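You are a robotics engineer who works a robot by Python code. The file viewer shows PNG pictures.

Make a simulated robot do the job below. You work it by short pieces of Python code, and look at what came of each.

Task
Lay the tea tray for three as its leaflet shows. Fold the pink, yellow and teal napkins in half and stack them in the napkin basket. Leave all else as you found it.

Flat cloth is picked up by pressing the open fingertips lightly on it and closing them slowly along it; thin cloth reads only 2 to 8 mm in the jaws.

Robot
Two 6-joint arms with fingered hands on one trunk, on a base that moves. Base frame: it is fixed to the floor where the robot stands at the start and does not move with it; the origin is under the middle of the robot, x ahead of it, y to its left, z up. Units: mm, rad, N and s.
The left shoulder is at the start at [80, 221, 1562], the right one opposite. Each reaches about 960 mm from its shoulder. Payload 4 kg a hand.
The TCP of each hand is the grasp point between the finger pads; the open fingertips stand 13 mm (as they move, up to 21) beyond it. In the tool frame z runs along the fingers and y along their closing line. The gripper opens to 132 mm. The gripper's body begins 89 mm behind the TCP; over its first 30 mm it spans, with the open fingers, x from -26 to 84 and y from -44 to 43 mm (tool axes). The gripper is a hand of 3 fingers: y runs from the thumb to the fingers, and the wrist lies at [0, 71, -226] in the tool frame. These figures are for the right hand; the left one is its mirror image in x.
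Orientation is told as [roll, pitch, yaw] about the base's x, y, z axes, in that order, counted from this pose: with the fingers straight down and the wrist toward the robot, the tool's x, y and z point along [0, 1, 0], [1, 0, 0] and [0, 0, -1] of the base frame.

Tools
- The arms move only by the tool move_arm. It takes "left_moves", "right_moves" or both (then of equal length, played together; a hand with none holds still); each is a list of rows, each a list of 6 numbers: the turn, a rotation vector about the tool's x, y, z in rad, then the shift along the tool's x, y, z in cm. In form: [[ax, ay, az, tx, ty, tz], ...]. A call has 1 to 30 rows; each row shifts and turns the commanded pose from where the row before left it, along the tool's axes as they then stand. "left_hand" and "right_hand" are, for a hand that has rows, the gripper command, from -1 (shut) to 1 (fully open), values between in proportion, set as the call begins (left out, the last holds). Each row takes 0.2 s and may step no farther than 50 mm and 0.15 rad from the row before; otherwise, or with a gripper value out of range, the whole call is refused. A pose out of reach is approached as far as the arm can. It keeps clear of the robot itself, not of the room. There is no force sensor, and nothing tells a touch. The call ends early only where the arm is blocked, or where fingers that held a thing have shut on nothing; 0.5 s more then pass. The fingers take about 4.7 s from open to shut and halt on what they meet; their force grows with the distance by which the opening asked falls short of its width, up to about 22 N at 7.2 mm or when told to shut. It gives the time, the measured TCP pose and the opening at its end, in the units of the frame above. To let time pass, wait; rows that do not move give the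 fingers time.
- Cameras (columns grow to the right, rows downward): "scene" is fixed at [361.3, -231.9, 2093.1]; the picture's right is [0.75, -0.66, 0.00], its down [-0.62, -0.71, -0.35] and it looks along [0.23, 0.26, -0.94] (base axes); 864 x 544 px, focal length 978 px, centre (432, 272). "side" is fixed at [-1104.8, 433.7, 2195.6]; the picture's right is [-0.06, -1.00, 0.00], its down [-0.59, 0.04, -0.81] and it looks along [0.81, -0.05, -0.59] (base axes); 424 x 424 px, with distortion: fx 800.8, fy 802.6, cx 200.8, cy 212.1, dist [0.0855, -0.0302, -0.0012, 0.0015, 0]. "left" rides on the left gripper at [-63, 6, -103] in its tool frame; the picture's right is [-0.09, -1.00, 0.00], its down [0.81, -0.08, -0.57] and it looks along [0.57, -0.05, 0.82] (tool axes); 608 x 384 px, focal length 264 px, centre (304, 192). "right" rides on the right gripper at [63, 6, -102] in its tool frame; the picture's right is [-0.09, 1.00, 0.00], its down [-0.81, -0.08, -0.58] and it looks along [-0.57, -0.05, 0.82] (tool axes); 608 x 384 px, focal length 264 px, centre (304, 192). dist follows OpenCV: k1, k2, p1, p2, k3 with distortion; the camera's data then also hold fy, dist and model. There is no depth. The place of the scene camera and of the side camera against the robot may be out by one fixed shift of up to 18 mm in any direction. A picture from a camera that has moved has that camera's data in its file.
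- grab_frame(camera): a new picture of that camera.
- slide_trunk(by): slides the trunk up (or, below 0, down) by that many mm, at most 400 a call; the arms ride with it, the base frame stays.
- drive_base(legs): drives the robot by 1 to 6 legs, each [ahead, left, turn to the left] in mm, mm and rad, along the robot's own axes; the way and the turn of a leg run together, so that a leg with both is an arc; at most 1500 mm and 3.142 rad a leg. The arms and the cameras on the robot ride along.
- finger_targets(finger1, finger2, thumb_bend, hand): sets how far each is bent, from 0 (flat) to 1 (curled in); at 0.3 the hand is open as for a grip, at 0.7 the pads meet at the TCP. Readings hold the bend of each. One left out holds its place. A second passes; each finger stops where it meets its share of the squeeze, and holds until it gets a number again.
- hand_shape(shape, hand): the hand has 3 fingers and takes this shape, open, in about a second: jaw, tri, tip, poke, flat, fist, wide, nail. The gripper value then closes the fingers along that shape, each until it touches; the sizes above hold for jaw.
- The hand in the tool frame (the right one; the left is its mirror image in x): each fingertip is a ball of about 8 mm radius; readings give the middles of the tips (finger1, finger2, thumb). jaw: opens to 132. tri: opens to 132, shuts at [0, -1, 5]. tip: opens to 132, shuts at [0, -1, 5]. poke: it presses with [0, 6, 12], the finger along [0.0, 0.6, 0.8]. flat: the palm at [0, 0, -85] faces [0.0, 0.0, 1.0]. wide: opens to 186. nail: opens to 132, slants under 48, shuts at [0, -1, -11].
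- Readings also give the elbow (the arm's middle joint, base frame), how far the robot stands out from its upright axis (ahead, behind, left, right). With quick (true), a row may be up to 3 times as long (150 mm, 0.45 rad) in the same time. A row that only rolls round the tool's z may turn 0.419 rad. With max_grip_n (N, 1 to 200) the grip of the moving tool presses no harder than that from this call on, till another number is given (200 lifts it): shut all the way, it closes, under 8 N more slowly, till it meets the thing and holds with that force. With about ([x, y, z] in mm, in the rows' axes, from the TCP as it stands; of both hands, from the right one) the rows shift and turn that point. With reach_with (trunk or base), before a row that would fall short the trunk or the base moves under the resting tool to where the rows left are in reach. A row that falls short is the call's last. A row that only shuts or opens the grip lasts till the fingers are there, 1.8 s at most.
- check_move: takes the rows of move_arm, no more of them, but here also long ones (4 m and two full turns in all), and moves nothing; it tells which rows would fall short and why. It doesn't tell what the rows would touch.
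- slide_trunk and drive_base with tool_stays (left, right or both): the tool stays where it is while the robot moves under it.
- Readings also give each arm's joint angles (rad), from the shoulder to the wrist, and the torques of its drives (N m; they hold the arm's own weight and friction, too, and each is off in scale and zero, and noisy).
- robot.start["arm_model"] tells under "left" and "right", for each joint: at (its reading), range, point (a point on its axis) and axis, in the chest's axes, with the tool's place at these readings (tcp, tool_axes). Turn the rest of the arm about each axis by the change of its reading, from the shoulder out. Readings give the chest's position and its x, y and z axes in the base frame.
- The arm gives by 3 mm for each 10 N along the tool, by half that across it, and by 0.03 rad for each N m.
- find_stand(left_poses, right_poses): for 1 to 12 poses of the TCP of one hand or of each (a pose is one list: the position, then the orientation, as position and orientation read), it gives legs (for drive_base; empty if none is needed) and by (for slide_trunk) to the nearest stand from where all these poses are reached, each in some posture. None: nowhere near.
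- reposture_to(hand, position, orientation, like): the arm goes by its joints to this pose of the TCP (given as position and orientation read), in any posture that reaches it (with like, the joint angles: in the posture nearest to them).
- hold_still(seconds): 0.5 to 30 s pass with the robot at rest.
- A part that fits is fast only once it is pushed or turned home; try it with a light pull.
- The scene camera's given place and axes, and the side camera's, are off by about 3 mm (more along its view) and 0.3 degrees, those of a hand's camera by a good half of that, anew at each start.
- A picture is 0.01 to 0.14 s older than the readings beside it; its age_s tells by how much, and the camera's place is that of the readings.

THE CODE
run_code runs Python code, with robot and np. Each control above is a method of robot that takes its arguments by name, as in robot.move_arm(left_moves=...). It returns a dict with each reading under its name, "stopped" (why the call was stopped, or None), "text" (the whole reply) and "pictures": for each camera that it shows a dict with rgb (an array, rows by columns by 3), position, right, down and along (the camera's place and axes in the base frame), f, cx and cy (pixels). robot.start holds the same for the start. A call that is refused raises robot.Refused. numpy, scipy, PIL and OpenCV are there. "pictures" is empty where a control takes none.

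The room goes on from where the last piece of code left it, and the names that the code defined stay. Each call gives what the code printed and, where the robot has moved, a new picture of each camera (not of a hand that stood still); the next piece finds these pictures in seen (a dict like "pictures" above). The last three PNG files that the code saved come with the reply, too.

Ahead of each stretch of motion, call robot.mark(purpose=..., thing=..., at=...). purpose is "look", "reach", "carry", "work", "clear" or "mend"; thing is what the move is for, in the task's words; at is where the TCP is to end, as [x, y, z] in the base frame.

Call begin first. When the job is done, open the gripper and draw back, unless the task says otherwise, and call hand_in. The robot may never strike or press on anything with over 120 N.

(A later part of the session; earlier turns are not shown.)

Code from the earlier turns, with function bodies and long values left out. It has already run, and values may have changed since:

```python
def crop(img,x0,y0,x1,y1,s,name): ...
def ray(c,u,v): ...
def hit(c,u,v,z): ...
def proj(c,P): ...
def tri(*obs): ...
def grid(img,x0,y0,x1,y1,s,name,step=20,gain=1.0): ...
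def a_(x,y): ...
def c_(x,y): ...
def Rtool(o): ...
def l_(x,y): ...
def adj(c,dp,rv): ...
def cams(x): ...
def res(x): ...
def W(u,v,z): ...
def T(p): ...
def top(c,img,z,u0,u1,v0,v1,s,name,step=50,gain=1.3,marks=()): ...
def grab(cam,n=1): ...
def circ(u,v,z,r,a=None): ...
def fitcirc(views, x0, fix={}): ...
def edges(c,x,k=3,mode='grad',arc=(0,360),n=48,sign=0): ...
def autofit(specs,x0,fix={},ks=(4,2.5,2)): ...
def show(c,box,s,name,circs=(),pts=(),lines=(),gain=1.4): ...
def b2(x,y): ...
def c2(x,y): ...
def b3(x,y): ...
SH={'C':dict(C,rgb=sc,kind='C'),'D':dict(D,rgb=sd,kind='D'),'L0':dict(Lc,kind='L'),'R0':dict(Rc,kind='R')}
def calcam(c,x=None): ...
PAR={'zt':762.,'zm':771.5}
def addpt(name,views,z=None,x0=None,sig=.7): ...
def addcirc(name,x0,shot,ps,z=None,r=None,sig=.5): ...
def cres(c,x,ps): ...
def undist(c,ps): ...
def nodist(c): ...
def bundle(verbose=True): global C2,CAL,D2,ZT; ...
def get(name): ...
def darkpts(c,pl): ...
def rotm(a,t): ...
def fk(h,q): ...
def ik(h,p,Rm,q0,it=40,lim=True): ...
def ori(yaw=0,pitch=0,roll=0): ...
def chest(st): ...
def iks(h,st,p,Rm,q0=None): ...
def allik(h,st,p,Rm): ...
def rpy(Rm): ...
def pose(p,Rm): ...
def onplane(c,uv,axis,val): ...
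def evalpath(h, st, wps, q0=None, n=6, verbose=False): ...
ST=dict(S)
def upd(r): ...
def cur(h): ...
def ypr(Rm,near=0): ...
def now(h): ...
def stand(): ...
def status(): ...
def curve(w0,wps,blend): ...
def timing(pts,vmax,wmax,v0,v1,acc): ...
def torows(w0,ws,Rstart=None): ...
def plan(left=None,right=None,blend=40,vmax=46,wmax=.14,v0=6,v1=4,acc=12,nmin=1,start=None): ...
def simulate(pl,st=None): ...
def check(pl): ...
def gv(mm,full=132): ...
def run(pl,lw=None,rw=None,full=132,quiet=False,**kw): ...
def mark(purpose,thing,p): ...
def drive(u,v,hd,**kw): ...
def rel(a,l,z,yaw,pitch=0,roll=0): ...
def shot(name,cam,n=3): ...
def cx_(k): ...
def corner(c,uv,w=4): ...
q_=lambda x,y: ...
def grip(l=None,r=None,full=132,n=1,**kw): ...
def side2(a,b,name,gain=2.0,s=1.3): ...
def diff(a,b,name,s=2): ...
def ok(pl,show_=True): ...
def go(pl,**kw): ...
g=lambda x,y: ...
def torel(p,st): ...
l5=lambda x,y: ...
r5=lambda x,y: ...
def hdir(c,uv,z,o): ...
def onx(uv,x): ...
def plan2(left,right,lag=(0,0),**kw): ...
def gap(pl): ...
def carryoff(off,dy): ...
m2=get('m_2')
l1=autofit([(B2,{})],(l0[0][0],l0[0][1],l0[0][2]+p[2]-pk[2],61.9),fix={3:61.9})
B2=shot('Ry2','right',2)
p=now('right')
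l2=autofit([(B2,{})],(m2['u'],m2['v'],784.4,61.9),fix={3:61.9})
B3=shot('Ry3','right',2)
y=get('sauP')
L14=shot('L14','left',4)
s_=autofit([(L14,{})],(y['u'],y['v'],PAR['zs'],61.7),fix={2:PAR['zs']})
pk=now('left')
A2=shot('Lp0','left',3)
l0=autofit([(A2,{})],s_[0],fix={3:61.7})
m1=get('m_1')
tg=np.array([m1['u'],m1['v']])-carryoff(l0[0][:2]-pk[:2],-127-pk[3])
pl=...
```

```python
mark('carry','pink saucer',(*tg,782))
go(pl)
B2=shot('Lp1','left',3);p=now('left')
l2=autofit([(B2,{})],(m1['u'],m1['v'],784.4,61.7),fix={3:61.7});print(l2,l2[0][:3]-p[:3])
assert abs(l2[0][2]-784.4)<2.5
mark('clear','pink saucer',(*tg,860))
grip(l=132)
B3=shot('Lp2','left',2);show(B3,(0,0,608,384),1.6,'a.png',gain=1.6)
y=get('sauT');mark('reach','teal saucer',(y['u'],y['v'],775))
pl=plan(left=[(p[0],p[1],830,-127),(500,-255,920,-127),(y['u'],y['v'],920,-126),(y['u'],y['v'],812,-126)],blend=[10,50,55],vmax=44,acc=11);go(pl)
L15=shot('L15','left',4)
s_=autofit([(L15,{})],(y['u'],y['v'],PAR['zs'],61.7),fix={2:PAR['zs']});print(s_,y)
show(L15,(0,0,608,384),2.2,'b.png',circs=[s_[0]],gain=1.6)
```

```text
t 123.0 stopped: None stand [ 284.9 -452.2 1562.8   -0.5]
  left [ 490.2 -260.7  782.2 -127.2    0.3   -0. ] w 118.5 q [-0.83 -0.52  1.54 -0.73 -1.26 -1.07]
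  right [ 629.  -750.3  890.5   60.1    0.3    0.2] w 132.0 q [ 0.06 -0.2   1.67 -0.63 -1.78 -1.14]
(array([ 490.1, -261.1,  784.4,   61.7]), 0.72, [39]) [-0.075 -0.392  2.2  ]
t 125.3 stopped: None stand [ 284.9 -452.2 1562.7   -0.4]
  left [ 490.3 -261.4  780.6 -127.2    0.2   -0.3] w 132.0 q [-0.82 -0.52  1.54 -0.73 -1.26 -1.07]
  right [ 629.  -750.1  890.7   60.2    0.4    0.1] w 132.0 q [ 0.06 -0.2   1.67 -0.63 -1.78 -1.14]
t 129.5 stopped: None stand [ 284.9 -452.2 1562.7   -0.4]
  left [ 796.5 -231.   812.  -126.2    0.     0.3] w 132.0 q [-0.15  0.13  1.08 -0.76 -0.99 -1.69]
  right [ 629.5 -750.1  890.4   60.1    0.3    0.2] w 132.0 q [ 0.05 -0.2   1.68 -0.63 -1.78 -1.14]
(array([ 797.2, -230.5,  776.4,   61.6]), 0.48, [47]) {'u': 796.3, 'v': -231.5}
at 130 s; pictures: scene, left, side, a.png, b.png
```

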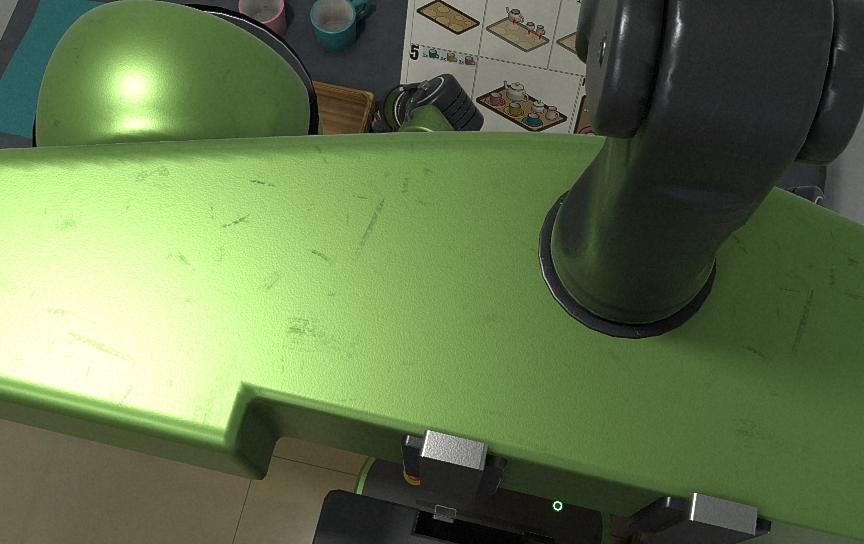

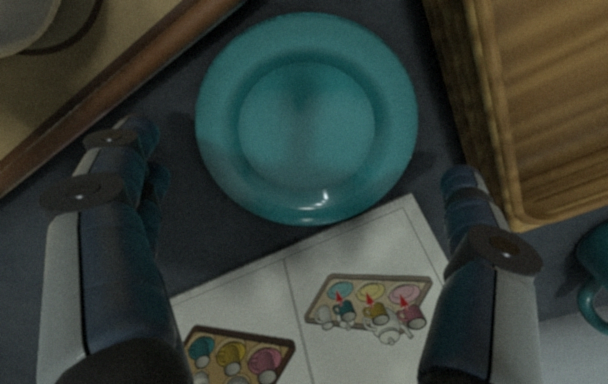

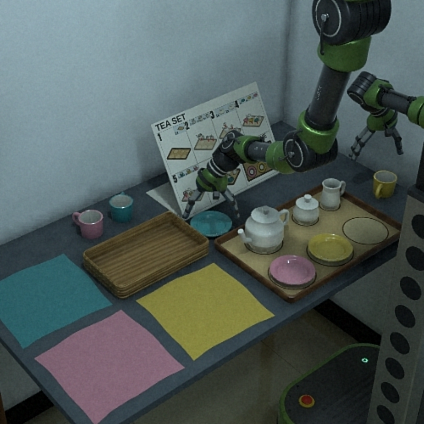

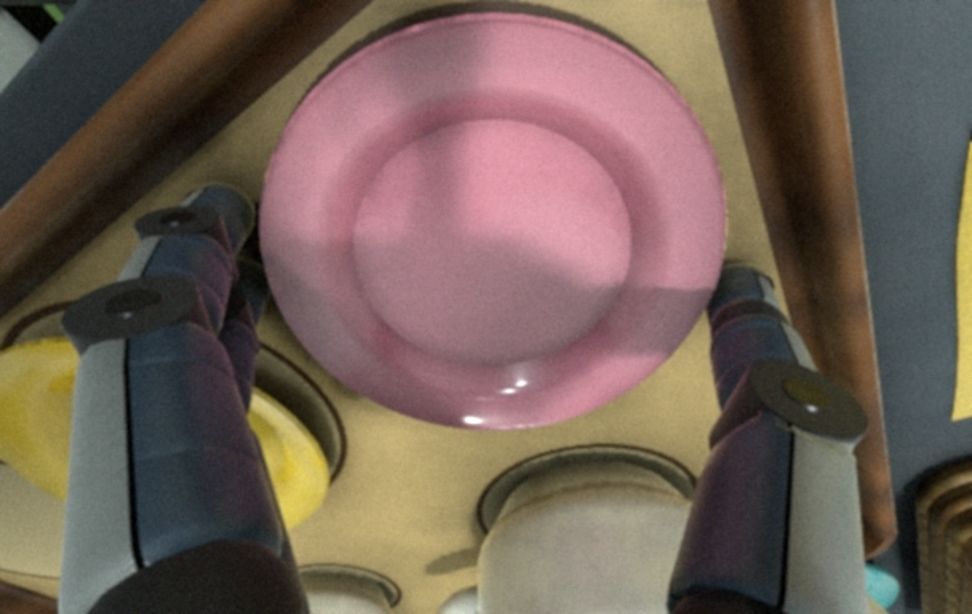

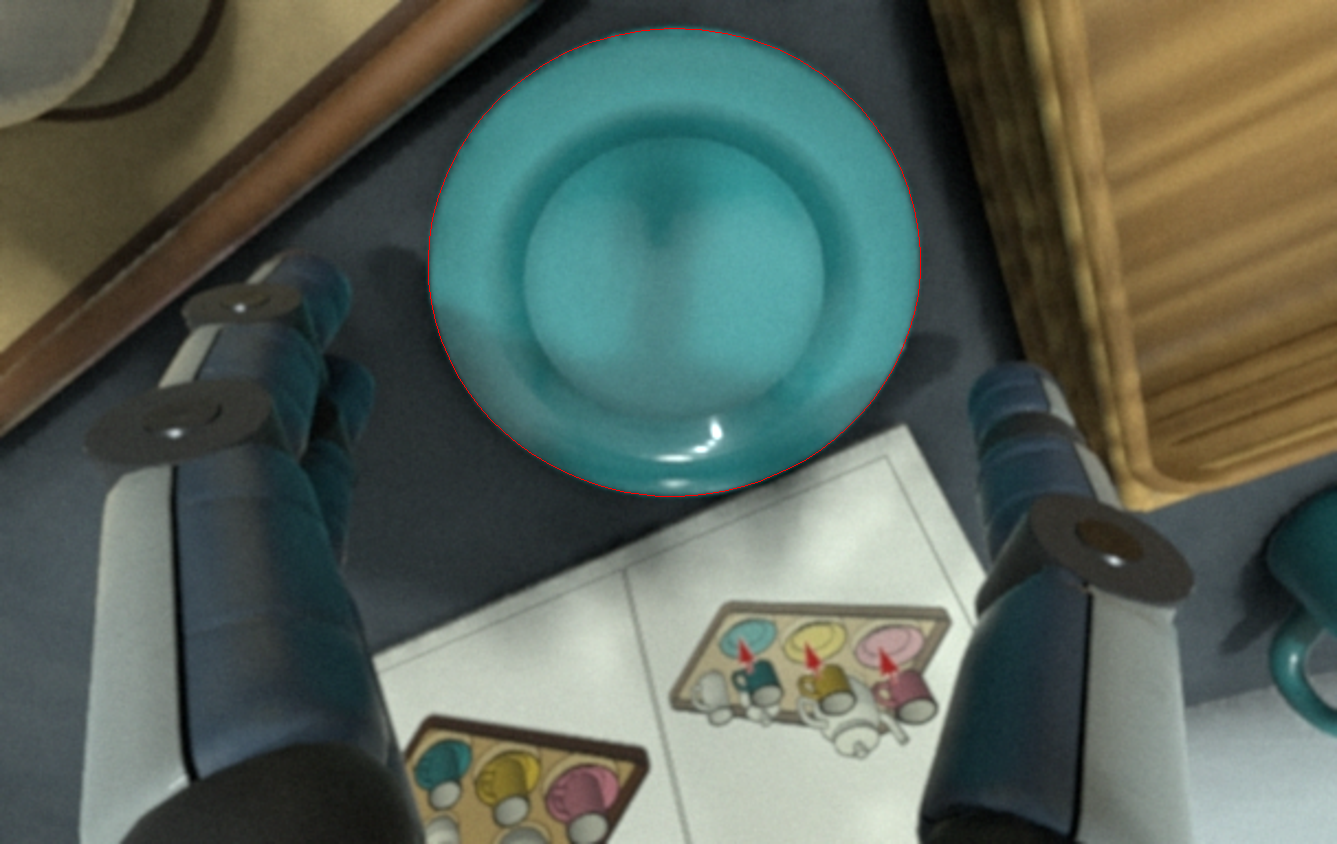

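```python
pl=plan(left=[(797,-230.7,795,-126),(797,-230.7,775.3,-126)],vmax=18,v1=3,acc=6,blend=8);go(pl,quiet=True)
grip(l=0,max_grip_n=16);print(ST['left_fingertips']);pk=now('left')
A2=shot('Lt0','left',3)
l0=autofit([(A2,{})],s_[0],fix={3:61.7});print('saucer at pick',l0)
m3=get('m_3');tg=np.array([m3['u'],m3['v']])-carryoff(l0[0][:2]-pk[:2],-232-pk[3]);print(tg)
pl=plan(left=[(797,-231,830,-126),(790,-238,925,-132),(560,-480,925,-205),(*tg,880,-232),(*tg,800,-232),(*tg,782.5,-232)],blend=[10,55,50,30,5],vmax=40,acc=7,v0=4,v1=2);simulate(pl);print(ok(pl),gap(pl))
print(pl['left']['ws'][:,:4].round())
```

```text
t 132.1 stopped: None stand [ 285.  -452.1 1562.7   -0.4]
  left [ 796.9 -230.7  776.1 -125.6    0.2   -0.2] w 118.3 q [-0.14  0.2   0.86 -0.83 -0.88 -1.56]
  right [ 629.5 -749.9  890.4   60.2    0.3    0.2] w 132.0 q [ 0.05 -0.2   1.68 -0.63 -1.78 -1.14]
[[-12.2, 65.9, 5.1], [12.1, 66.2, 5.6], [0.3, -67.0, 4.8]]
saucer at pick (array([ 797.5, -231.6,  776.4,   61.7]), 0.68, [42])
[ 491.399 -561.521]
left 23 rows; margins [0.7, 0.79, 0.91, 0.94, 0.88, 0.83, 0.84, 0.82, 0.78, 0.74, 0.71, 0.68, 0.66, 0.63, 0.6, 0.55, 0.49, 0.43, 0.45, 0.49, 0.54, 0.57, 0.59] max dq 0.17 q end [-1.28 -0.13  1.26 -0.49 -0.53 -2.41]
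True [416, 415, 413, 410, 408, 396, 375, 356, 336, 318, 299, 281, 260, 238, 218, 201, 188, 181, 189, 193, 198, 202, 204]
[[ 797. -231.  784. -126.]
 [ 797. -231.  798. -126.]
 [ 797. -231.  819. -126.]
 [ 796. -232.  847. -127.]
 [ 793. -235.  882. -129.]
 [ 780. -249.  915. -135.]
 [ 756. -274.  925. -143.]
 [ 731. -300.  925. -151.]
 [ 706. -327.  925. -159.]
 [ 681. -353.  925. -167.]
 [ 656. -379.  925. -175.]
 [ 630. -406.  925. -183.]
 [ 605. -432.  925. -191.]
 [ 581. -458.  924. -199.]
 [ 557. -484.  919. -207.]
 [ 536. -509.  909. -214.]
 [ 516. -533.  896. -222.]
 [ 497. -555.  877. -230.]
 [ 491. -562.  846. -232.]
 [ 491. -562.  819. -232.]
 [ 491. -562.  800. -232.]
 [ 491. -562.  788. -232.]
 [ 491. -562.  782. -232.]]
at 132 s; pictures: scene, left, side
```

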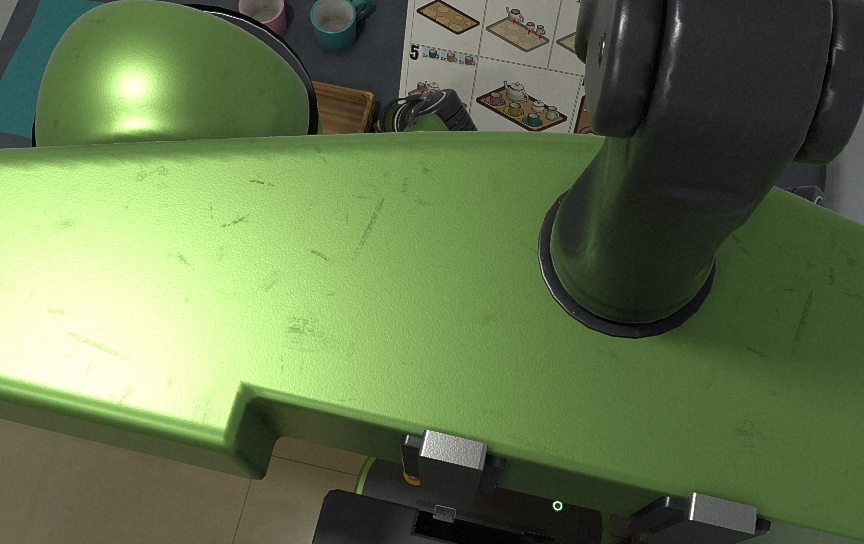

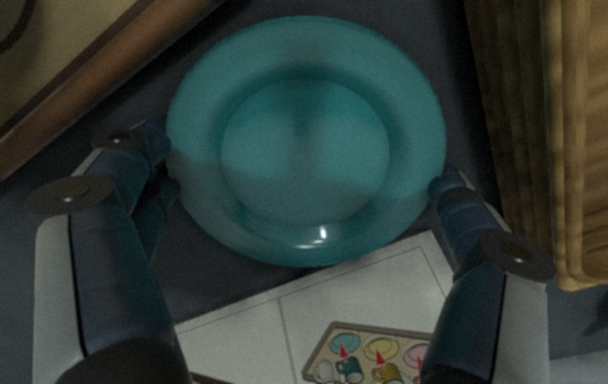

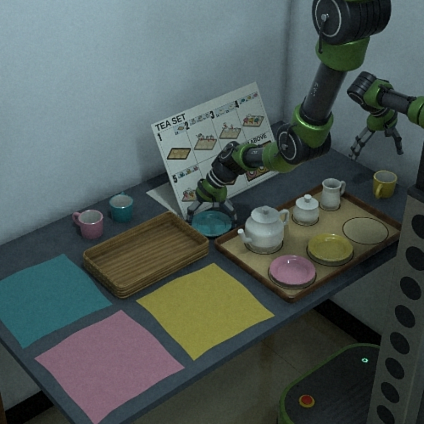

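```python
mark('carry','teal saucer',(*tg,782.5))
go(pl)
B2=shot('Lt1','left',3);p=now('left')
l2=autofit([(B2,{})],(m3['u'],m3['v'],784.4,61.7),fix={3:61.7});print(l2,l2[0][:3]-p[:3])
assert abs(l2[0][2]-784.4)<2.5
mark('clear','teal saucer',(*tg,860))
grip(l=132)
R14=calcam(SH['R14']);Ry0=calcam(SH['Ry0']);C1=calcam(SH['C1'])
wl_=fitcirc([(R14,[(x/2.2-.5,y/2.2-.5) for x,y in[(660,148),(570,182),(520,280),(560,382),(665,423),(765,385),(807,288),(765,190)]])],(796.1,-511.6,766,38),fix={0:796.1});print('well',wl_)
w2=autofit([(R14,{}),(Ry0,{})],wl_[0],ks=(2.5,2));print(w2)
R15=calcam(SH['R15']);cy=autofit([(R15,dict(sign=-1))],(589.6,-759.6,819.1,35.2),fix={2:819.1});print(cy)
yc=dict(u=cy[0][0],v=cy[0][1]);print(hdir(R15,(292,8),808,yc),hdir(R15,(285,22),808,yc))
show(R14,(180,0,430,240),4,'a.png',circs=[w2[0]],gain=1.8)
show(calcam(SH['R3']),(260,170,390,290),8,'b.png',circs=[cy[0],(cy[0][0],cy[0][1],760,30)],gain=2)
```

```text
t 137.3 stopped: None stand [ 284.9 -452.2 1562.7   -0.4]
  left [ 490.8 -561.3  784.  -232.1   -0.2   -0.1] w 117.5 q [-1.28 -0.12  1.27 -0.48 -0.53 -2.42]
  right [ 629.4 -750.4  890.3   60.1    0.3    0.1] w 132.0 q [ 0.05 -0.2   1.67 -0.63 -1.78 -1.14]
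(array([ 490.2, -562. ,  784.5,   61.7]), 0.65, [42]) [-0.618 -0.707  0.5  ]
t 138.5 stopped: None stand [ 284.9 -452.2 1562.7   -0.4]
  left [ 490.6 -561.   784.1 -232.1   -0.2    0. ] w 132.0 q [-1.28 -0.13  1.27 -0.48 -0.53 -2.42]
  right [ 629.4 -750.3  890.3   60.2    0.3    0.1] w 132.0 q [ 0.05 -0.2   1.67 -0.63 -1.78 -1.14]
well (array([ 796.1, -511.5,  765.8,   40.5]), 0.38)
(array([ 797. , -511. ,  763.4,   41.1]), 0.76, [47, 31])
(array([ 590.4, -759.6,  819.1,   35.3]), 0.14, [48])
(np.float64(110.7), np.float64(44.9)) (np.float64(110.2), np.float64(36.8))
at 139 s; pictures: scene, left, side, a.png, b.png
```

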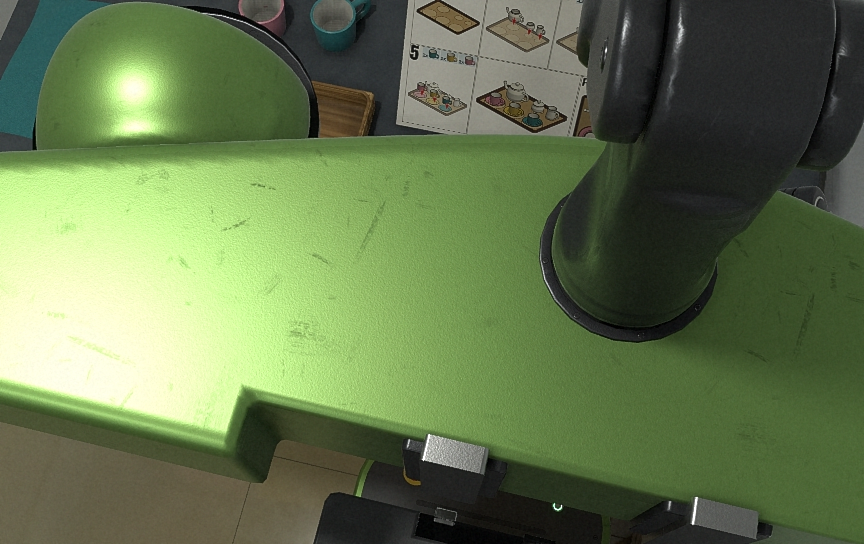

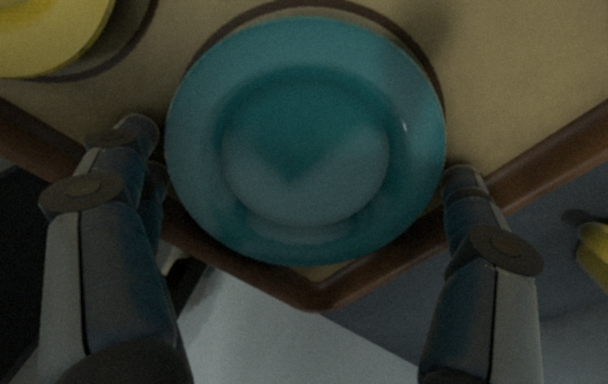

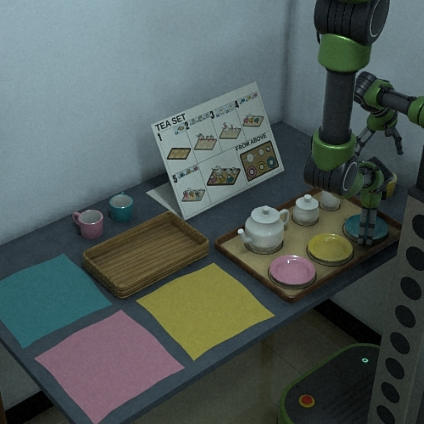

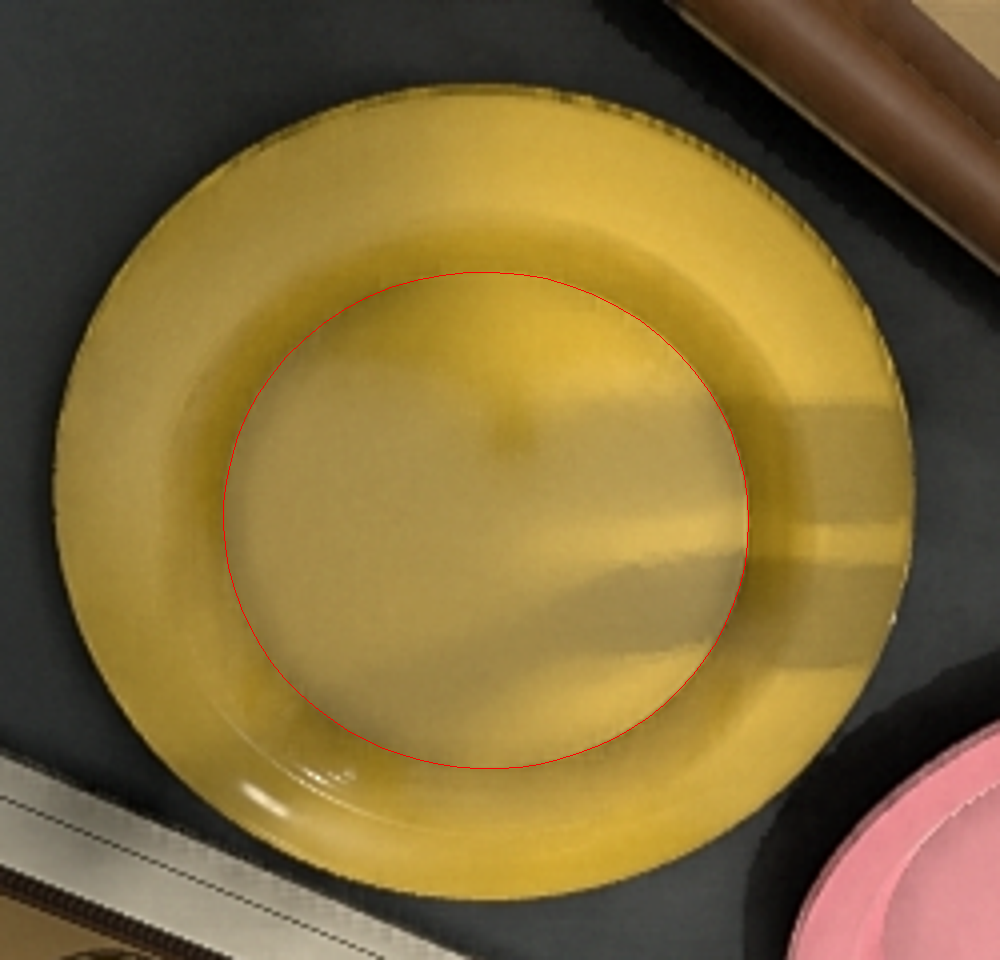

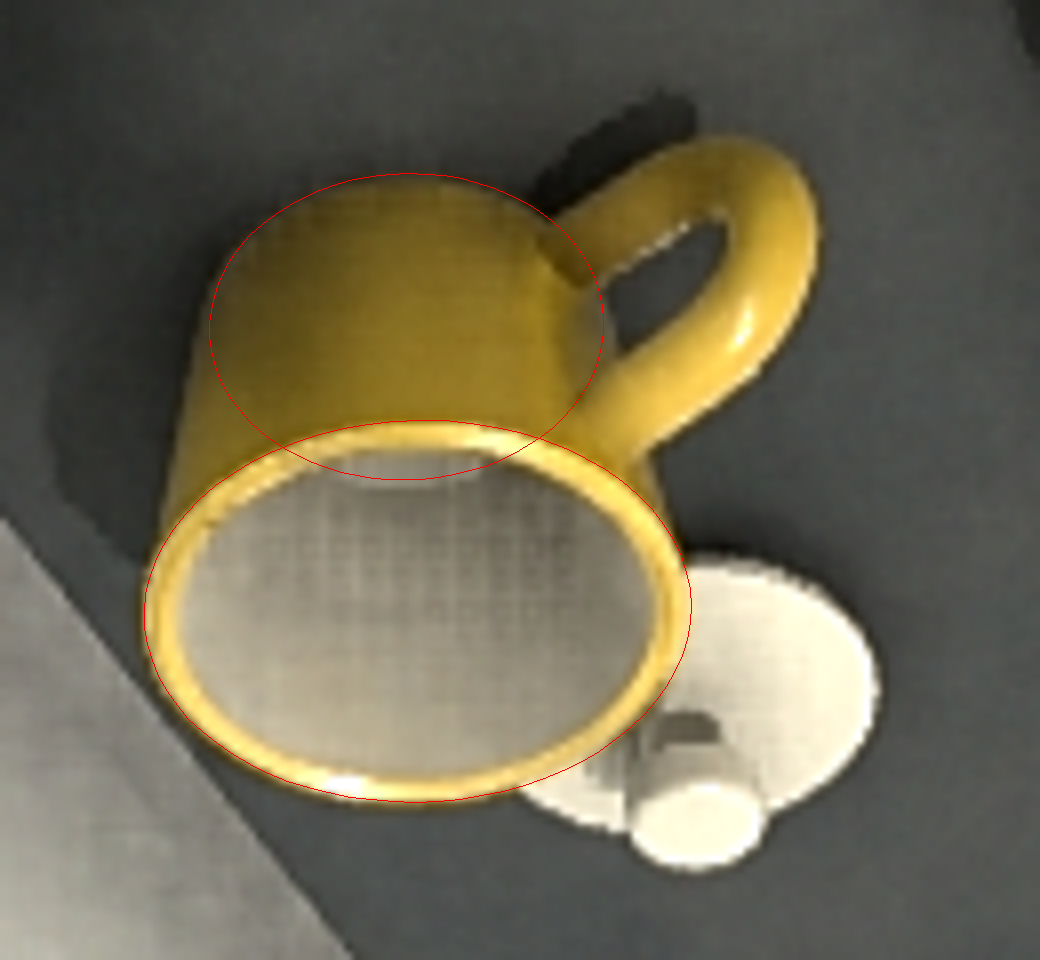

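```python
SK=(330,-150,1345,0)
for yp in(-65,-75,-85):
    print(yp,evalpath('left',SK,[(985,60,920,-90),(998,54,850,yp),(998,54,805,yp),(998,54,860,yp),(900,230,900,-110),(800,60,950,-150)])[0],
      [evalpath('left',t3,[(t3[0]+470,t3[1]+210,950,-150),(490,-261,880,yp-106),(490,-261,817,yp-106),(490,-261,880,yp-106)])[0] for t3 in[(110,-340,1345,0),(110,-300,1345,0)]])
print(evalpath('right',SK,[(800,-260,930,160),(990,-70,900,183),(1006,-59,805,183),(1000,-59,900,183),(800,-300,950,160)],verbose=True)[0],
   [evalpath('right',t3,[(t3[0]+470,t3[1]-150,950,160),(490,-562,880,140),(490,-562,817,140),(490,-562,880,140)],verbose=True)[0] for t3 in[(110,-340,1345,0),(110,-300,1345,0)]])
wl=rel(*torel((985,60,925,-90),SK));print(wl)
p=now('left')
pl=plan2([(p[0],p[1],840,-232),(560,-440,960,-190),(800,-230,1100,-120),wl],[(590.3,-759.6,860,30),(590.3,-759.6,806,30)],lag=(0,7),blend={'left':[25,90,90],'right':[30]},acc=11,vmax={'left':46,'right':25})
simulate(pl);print(ok(pl),gap(pl))
```

```text
-65 0.01 [0.25, 0.27]
-75 0.07 [0.24, 0.26]
-85 0.07 [0.14, 0.24]
   [990. -70. 900. 183.   0.   0.] [-0.53  0.62  1.23 -0.32 -1.24 -2.66] 0.34 [ 627. -245. 1064.] [ 919.  -74. 1126.]
   [1006.  -59.  805.  183.    0.    0.] [-0.53  0.69  0.84 -0.38 -0.93 -2.53] 0.47 [ 642. -235. 1081.] [ 935.  -63. 1031.]
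   [1000.  -59.  900.  183.    0.    0.] [-0.54  0.67  1.15 -0.32 -1.21 -2.64] 0.36 [ 637. -237. 1076.] [ 929.  -63. 1126.]
   [ 800. -300.  950.  160.    0.    0.] [-0.29  0.05  2.25 -0.39 -1.71 -2.68] 0.3 [ 467. -355.  973.] [ 733. -276. 1176.]
   [ 490. -562.  880.  140.    0.    0.] [-0.18 -0.29  2.36 -0.52 -1.58 -2.4 ] 0.21 [ 123. -573.  975.] [ 436. -517. 1106.]
   [ 490. -562.  817.  140.    0.    0.] [-0.18 -0.34  2.21 -0.53 -1.4  -2.3 ] 0.36 [ 103. -577.  979.] [ 436. -517. 1043.]
   [ 490. -562.  880.  140.    0.    0.] [-0.18 -0.29  2.36 -0.52 -1.58 -2.4 ] 0.21 [ 123. -573.  975.] [ 436. -517. 1106.]
   [ 490. -562.  880.  140.    0.    0.] [-0.02 -0.3   2.36 -0.44 -1.51 -2.53] 0.2 [ 117. -522.  976.] [ 436. -517. 1106.]
   [ 490. -562.  817.  140.    0.    0.] [-0.02 -0.35  2.21 -0.45 -1.33 -2.44] 0.35 [  97. -523.  980.] [ 436. -517. 1043.]
   [ 490. -562.  880.  140.    0.    0.] [-0.02 -0.3   2.36 -0.44 -1.51 -2.53] 0.2 [ 117. -522.  976.] [ 436. -517. 1106.]
0.3 [0.21, 0.2]
(np.float64(941.2123478641839), np.float64(-246.3695944669329), 1142.6999999999998, np.float64(-90.36202514286279), 0, 0)
left 23 rows; margins [0.55, 0.5, 0.5, 0.58, 0.65, 0.71, 0.63, 0.56, 0.51, 0.47, 0.45, 0.44, 0.45, 0.46, 0.43, 0.36, 0.29, 0.22, 0.16, 0.12, 0.09, 0.07, 0.07] max dq 0.14 q end [-0.14  0.61  1.33 -0.75 -1.94 -1.71]
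right 23 rows; margins [0.23, 0.23, 0.23, 0.23, 0.23, 0.23, 0.23, 0.21, 0.17, 0.14, 0.13, 0.16, 0.22, 0.24, 0.24, 0.24, 0.24, 0.24, 0.24, 0.24, 0.24, 0.24, 0.24] max dq 0.11 q end [ 0.17 -0.14  1.36 -0.44 -1.77 -0.66]
True [200, 195, 195, 201, 208, 216, 229, 247, 270, 296, 326, 357, 387, 411, 424, 431, 434, 438, 445, 453, 462, 469, 473]
at 139 s; pictures: scene, side
```

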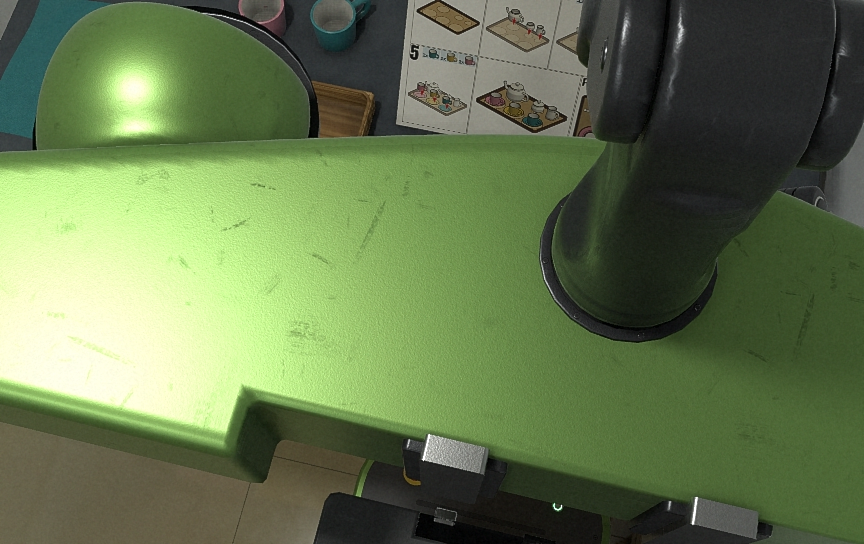

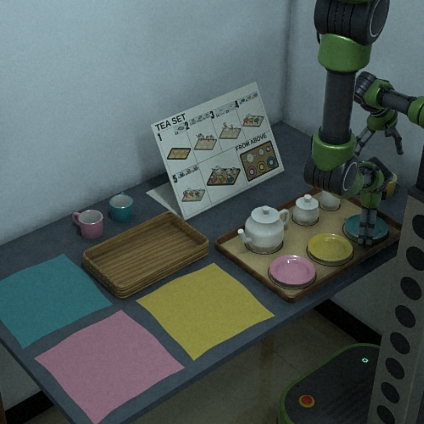

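```python
wl=rel(*torel((985,60,925,-100),SK))
pl=plan2([(p[0],p[1],840,-232),(560,-440,960,-190),(800,-230,1100,-125),wl],[(590.3,-759.6,860,30),(590.3,-759.6,806,30)],lag=(0,8),blend={'left':[25,90,90],'right':[30]},acc=11,vmax={'left':46,'right':20})
mark('reach','yellow cup',(590.3,-759.6,806))
go(pl,rw=96)
grip(r=0,max_grip_n=16);print(ST['right_fingertips']);pk=now('right')
A2=shot('Rc0','right',2)
l0=autofit([(A2,{})],cy[0],fix={3:35.2});print('cup at pick',l0)
tg=np.array([490.3,-410.8])-carryoff(l0[0][:2]-pk[:2],189-pk[3]);print(tg)
pl=plan(right=[(588,-757,862,34),(500,-600,868,105),(*tg,868,189),(*tg,828,189)],blend=[35,70,25],vmax=42,acc=9);simulate(pl);print(ok(pl));print(pl['right']['ws'][:,:4].round())
show(A2,(100,0,500,300),3,'a.png',circs=[l0[0]],lines=[[(l0[0][0]+r*np.cos(np.radians(111)),l0[0][1]+r*np.sin(np.radians(111)),z) for r,z in[(35,808),(55,808),(66,795),(55,775),(32,772)]]],gain=2)
```

```text
t 143.2 stopped: None stand [ 284.9 -452.2 1562.7   -0.4]
  left [ 942.5 -246.5 1140.4 -100.6   -0.1   -0.1] w 132.0 q [-0.15  0.58  1.39 -0.73 -1.85 -1.86]
  right [ 590.  -759.6  806.1   29.9   -0.     0. ] w 95.3 q [ 0.18 -0.15  1.37 -0.44 -1.77 -0.67]
t 145.4 stopped: None stand [ 284.9 -452.2 1562.6   -0.4]
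  left [ 942.8 -246.8 1140.7 -100.6   -0.    -0.1] w 132.0 q [-0.15  0.58  1.39 -0.73 -1.85 -1.86]
  right [ 589.7 -759.6  805.8   29.9   -0.     0. ] w 59.4 q [ 0.18 -0.15  1.36 -0.44 -1.77 -0.67]
[[12.1, 38.2, 5.4], [-11.5, 39.1, 4.9], [0.5, -37.4, 4.3]]
cup at pick (array([ 591.6, -759.3,  820.3,   35.2]), 0.39, [47])
[ 492.149 -411.17 ]
right 25 rows; margins [0.22, 0.17, 0.14, 0.15, 0.17, 0.2, 0.22, 0.23, 0.25, 0.25, 0.26, 0.27, 0.29, 0.31, 0.35, 0.39, 0.44, 0.49, 0.56, 0.54, 0.53, 0.52, 0.51, 0.51, 0.51] max dq 0.13 q end [-1.35 -0.26  1.53 -0.73 -1.1  -1.66]
True
[[ 589. -759.  816.   31.]
 [ 589. -758.  835.   32.]
 [ 584. -749.  854.   37.]
 [ 576. -735.  862.   44.]
 [ 566. -718.  864.   52.]
 [ 556. -700.  864.   60.]
 [ 546. -683.  865.   68.]
 [ 537. -666.  865.   75.]
 [ 527. -648.  866.   83.]
 [ 519. -631.  867.   91.]
 [ 513. -613.  867.   99.]
 [ 507. -596.  867.  107.]
 [ 503. -578.  868.  115.]
 [ 500. -561.  868.  122.]
 [ 498. -543.  868.  130.]
 [ 497. -526.  868.  138.]
 [ 496. -508.  868.  146.]
 [ 495. -490.  868.  154.]
 [ 495. -473.  868.  162.]
 [ 494. -455.  868.  169.]
 [ 493. -438.  868.  177.]
 [ 493. -423.  866.  184.]
 [ 492. -412.  853.  188.]
 [ 492. -411.  836.  189.]
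 [ 492. -411.  828.  189.]]
at 145 s; pictures: scene, right, left, side, a.png
```

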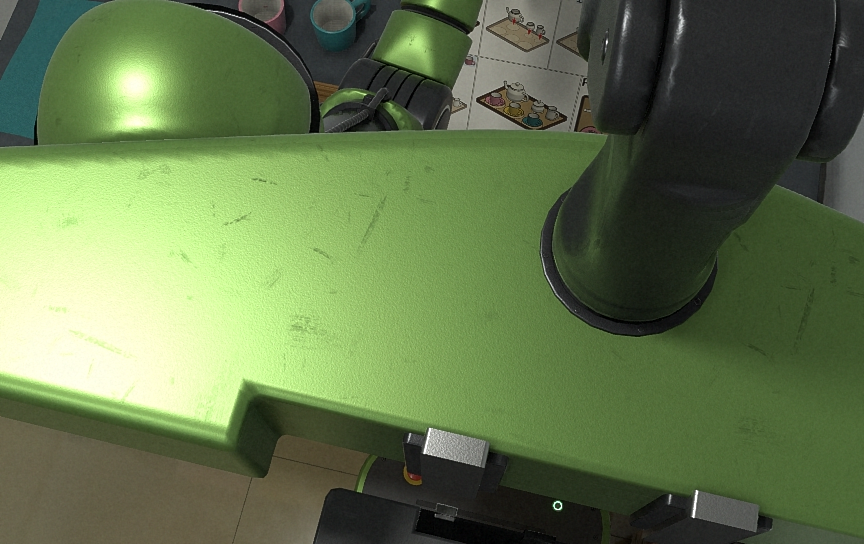

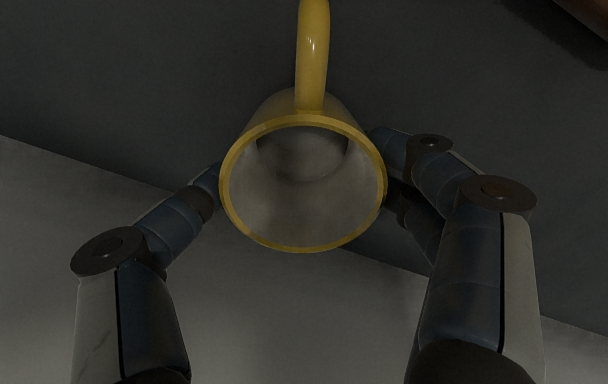

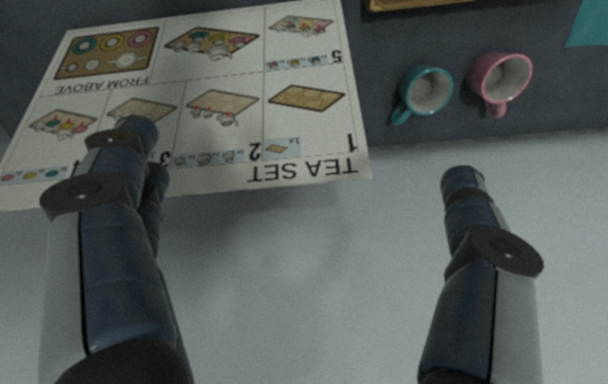

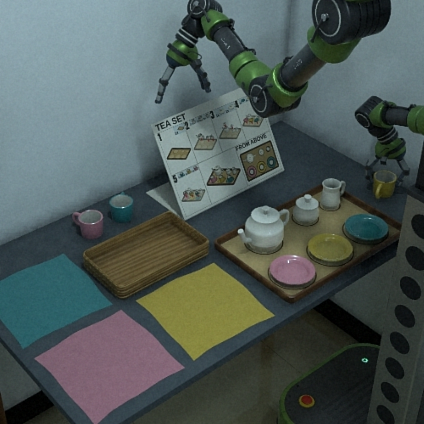

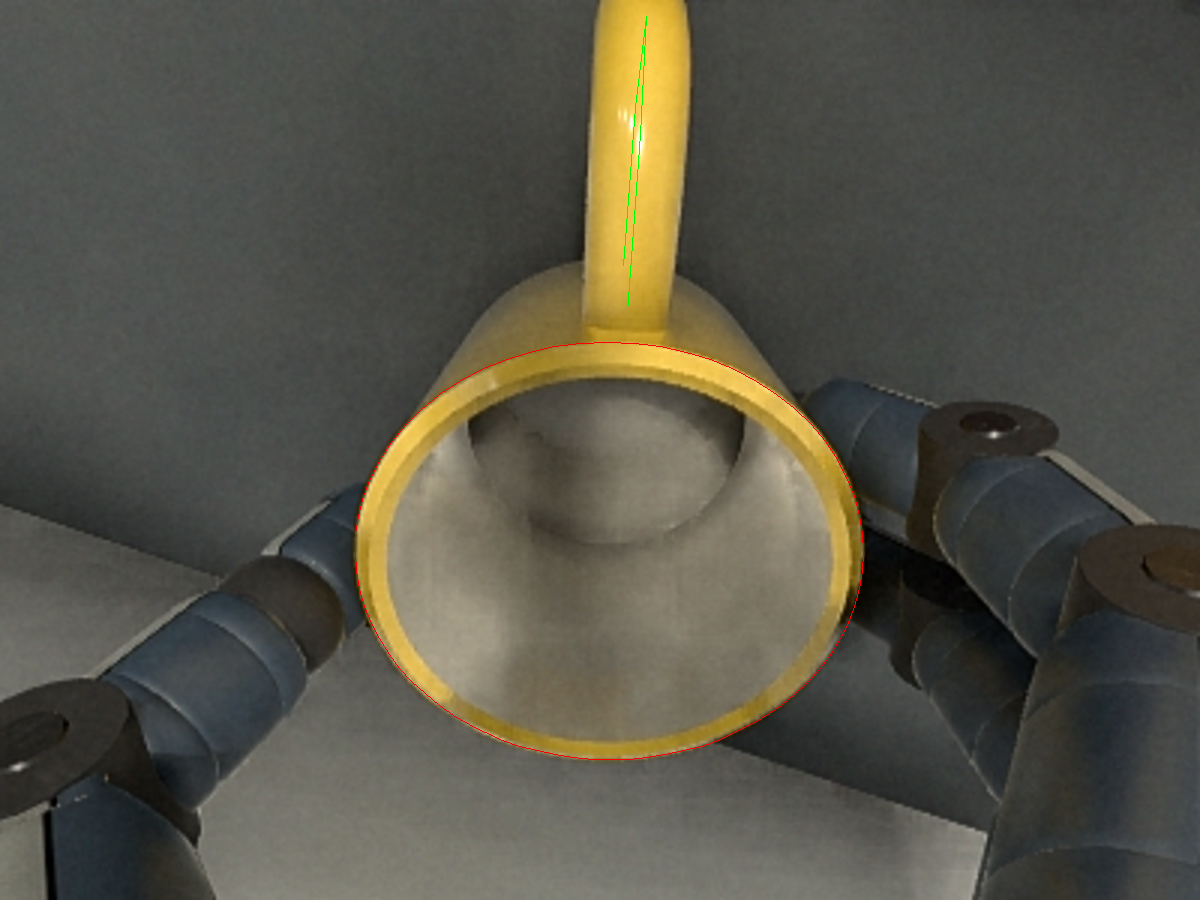

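```python
mark('carry','yellow cup',(*tg,818))
pl=plan(right=[(588,-757,862,34),(500,-600,868,105),(*tg,868,189),(*tg,835,189),(*tg,817.8,189)],blend=[35,70,25,5],vmax=42,acc=7,v1=2);go(pl)
B2=shot('Rc1','right',2);p=now('right');diff(A2['rgb'],B2['rgb'],'a.png')
l2=autofit([(B2,{})],(490.3,-410.8,832.7,35.2),fix={3:35.2});print(l2,l2[0][:3]-p[:3],l0[0][:3]-pk[:3],ST['right_joint torques'])
```

```text
t 151.3 stopped: None stand [ 284.9 -452.2 1562.7   -0.4]
  left [ 942.8 -246.2 1140.6 -100.6   -0.    -0.1] w 132.0 q [-0.15  0.58  1.39 -0.73 -1.85 -1.86]
  right [ 493.6 -410.1  818.6  188.9    0.1   -0.1] w 59.1 q [-1.35 -0.25  1.49 -0.75 -1.08 -1.64]
(array([ 491. , -410.4,  832.9,   35.2]), 0.57, [44]) [-2.643 -0.327 14.3  ] [ 1.86   0.314 14.5  ] [0.4, 5.05, 0.58, 8.03, -0.11, 0.34, -0.25]
at 151 s; pictures: scene, right, side, a.png
```

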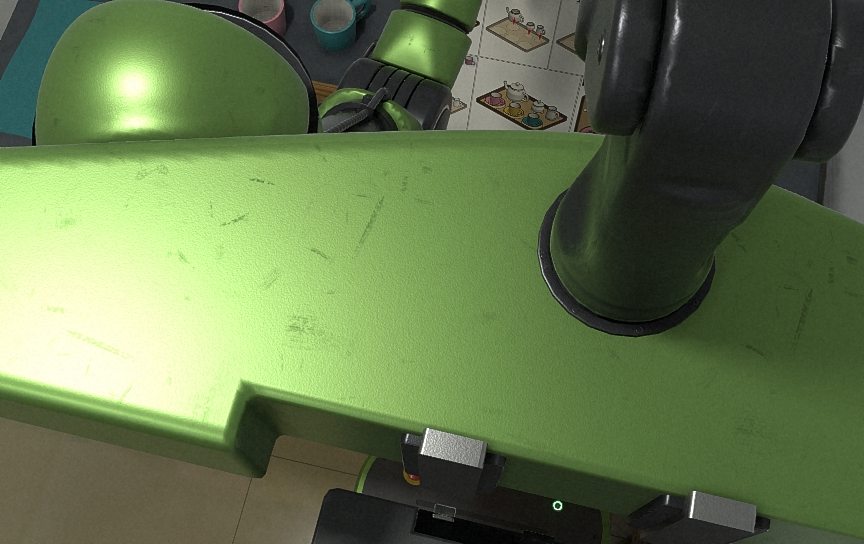

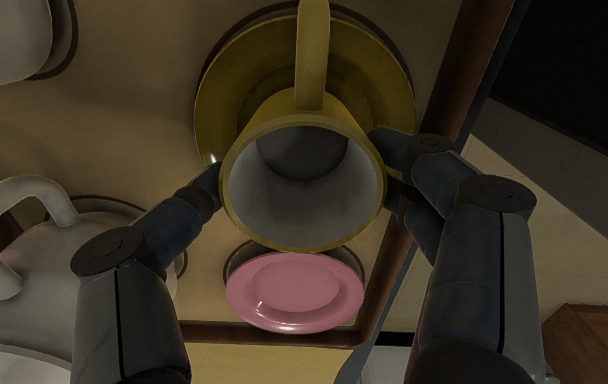

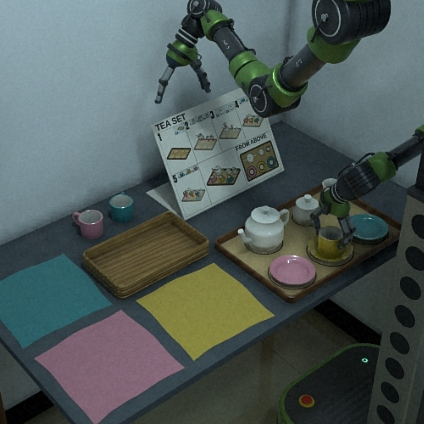

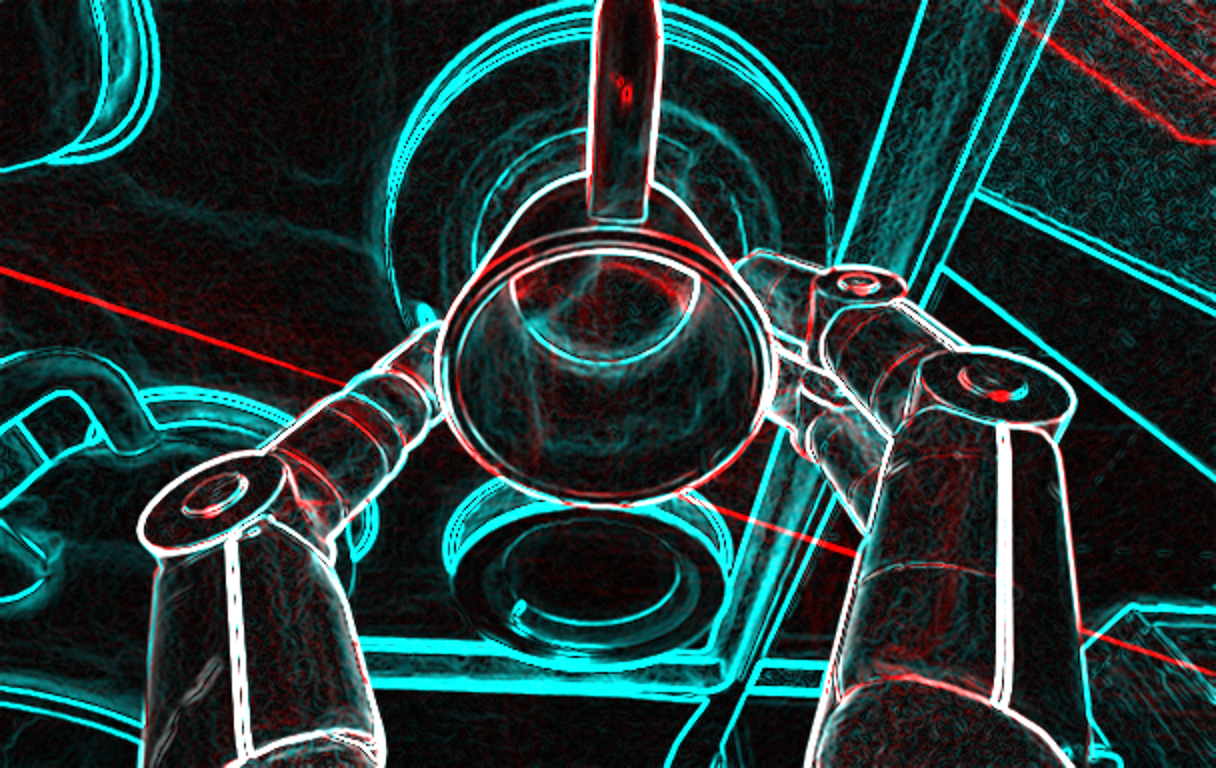

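```python
mark('clear','yellow cup',(493,-410,880))
grip(r=92)
B3=shot('Rc2','right',2);diff(B2['rgb'],B3['rgb'],'a.png')
wr=rel(*torel((810,-250,930,165),SK));print(wr)
mark('reach','pink cup and teal cup',(998,54,806))
pl=plan(right=[(493.6,-410.5,890,189),wr],blend=40);simulate(pl);print(gap(pl));go(pl,quiet=True)
drive(330,-150,0)
```

```text
t 152.7 stopped: None stand [ 284.9 -452.2 1562.7   -0.4]
  left [ 942.8 -246.2 1140.6 -100.6   -0.    -0.1] w 132.0 q [-0.15  0.58  1.39 -0.73 -1.85 -1.86]
  right [ 493.4 -410.5  818.   188.9    0.1   -0.2] w 92.1 q [-1.35 -0.25  1.49 -0.75 -1.08 -1.64]
(np.float64(764.2571096985621), np.float64(-555.257670775728), 1147.6999999999998, np.float64(164.6379748571372), 0, 0)
right 14 rows; margins [0.52, 0.52, 0.54, 0.63, 0.63, 0.56, 0.49, 0.45, 0.41, 0.39, 0.39, 0.39, 0.38, 0.36] max dq 0.12 q end [-0.4   0.07  2.16 -0.41 -1.64 -2.64]
[321, 307, 286, 261, 240, 226, 218, 219, 227, 235, 243, 250, 254, 258]
[43.844158240677004, 302.41263854427484, 0.008318530717958628]
t 158.7 stopped: None stand [ 330.  -140.6 1562.7    0.4]
  left [ 985.6   70.7 1140.2 -100.    -0.    -0.2] w 132.0 q [-0.14  0.58  1.39 -0.73 -1.85 -1.86]
  right [ 811.7 -240.8 1146.7  165.3   -0.4   -0. ] w 92.1 q [-0.39  0.08  2.16 -0.4  -1.65 -2.64]
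at 159 s; pictures: scene, right, left, side, a.png
```

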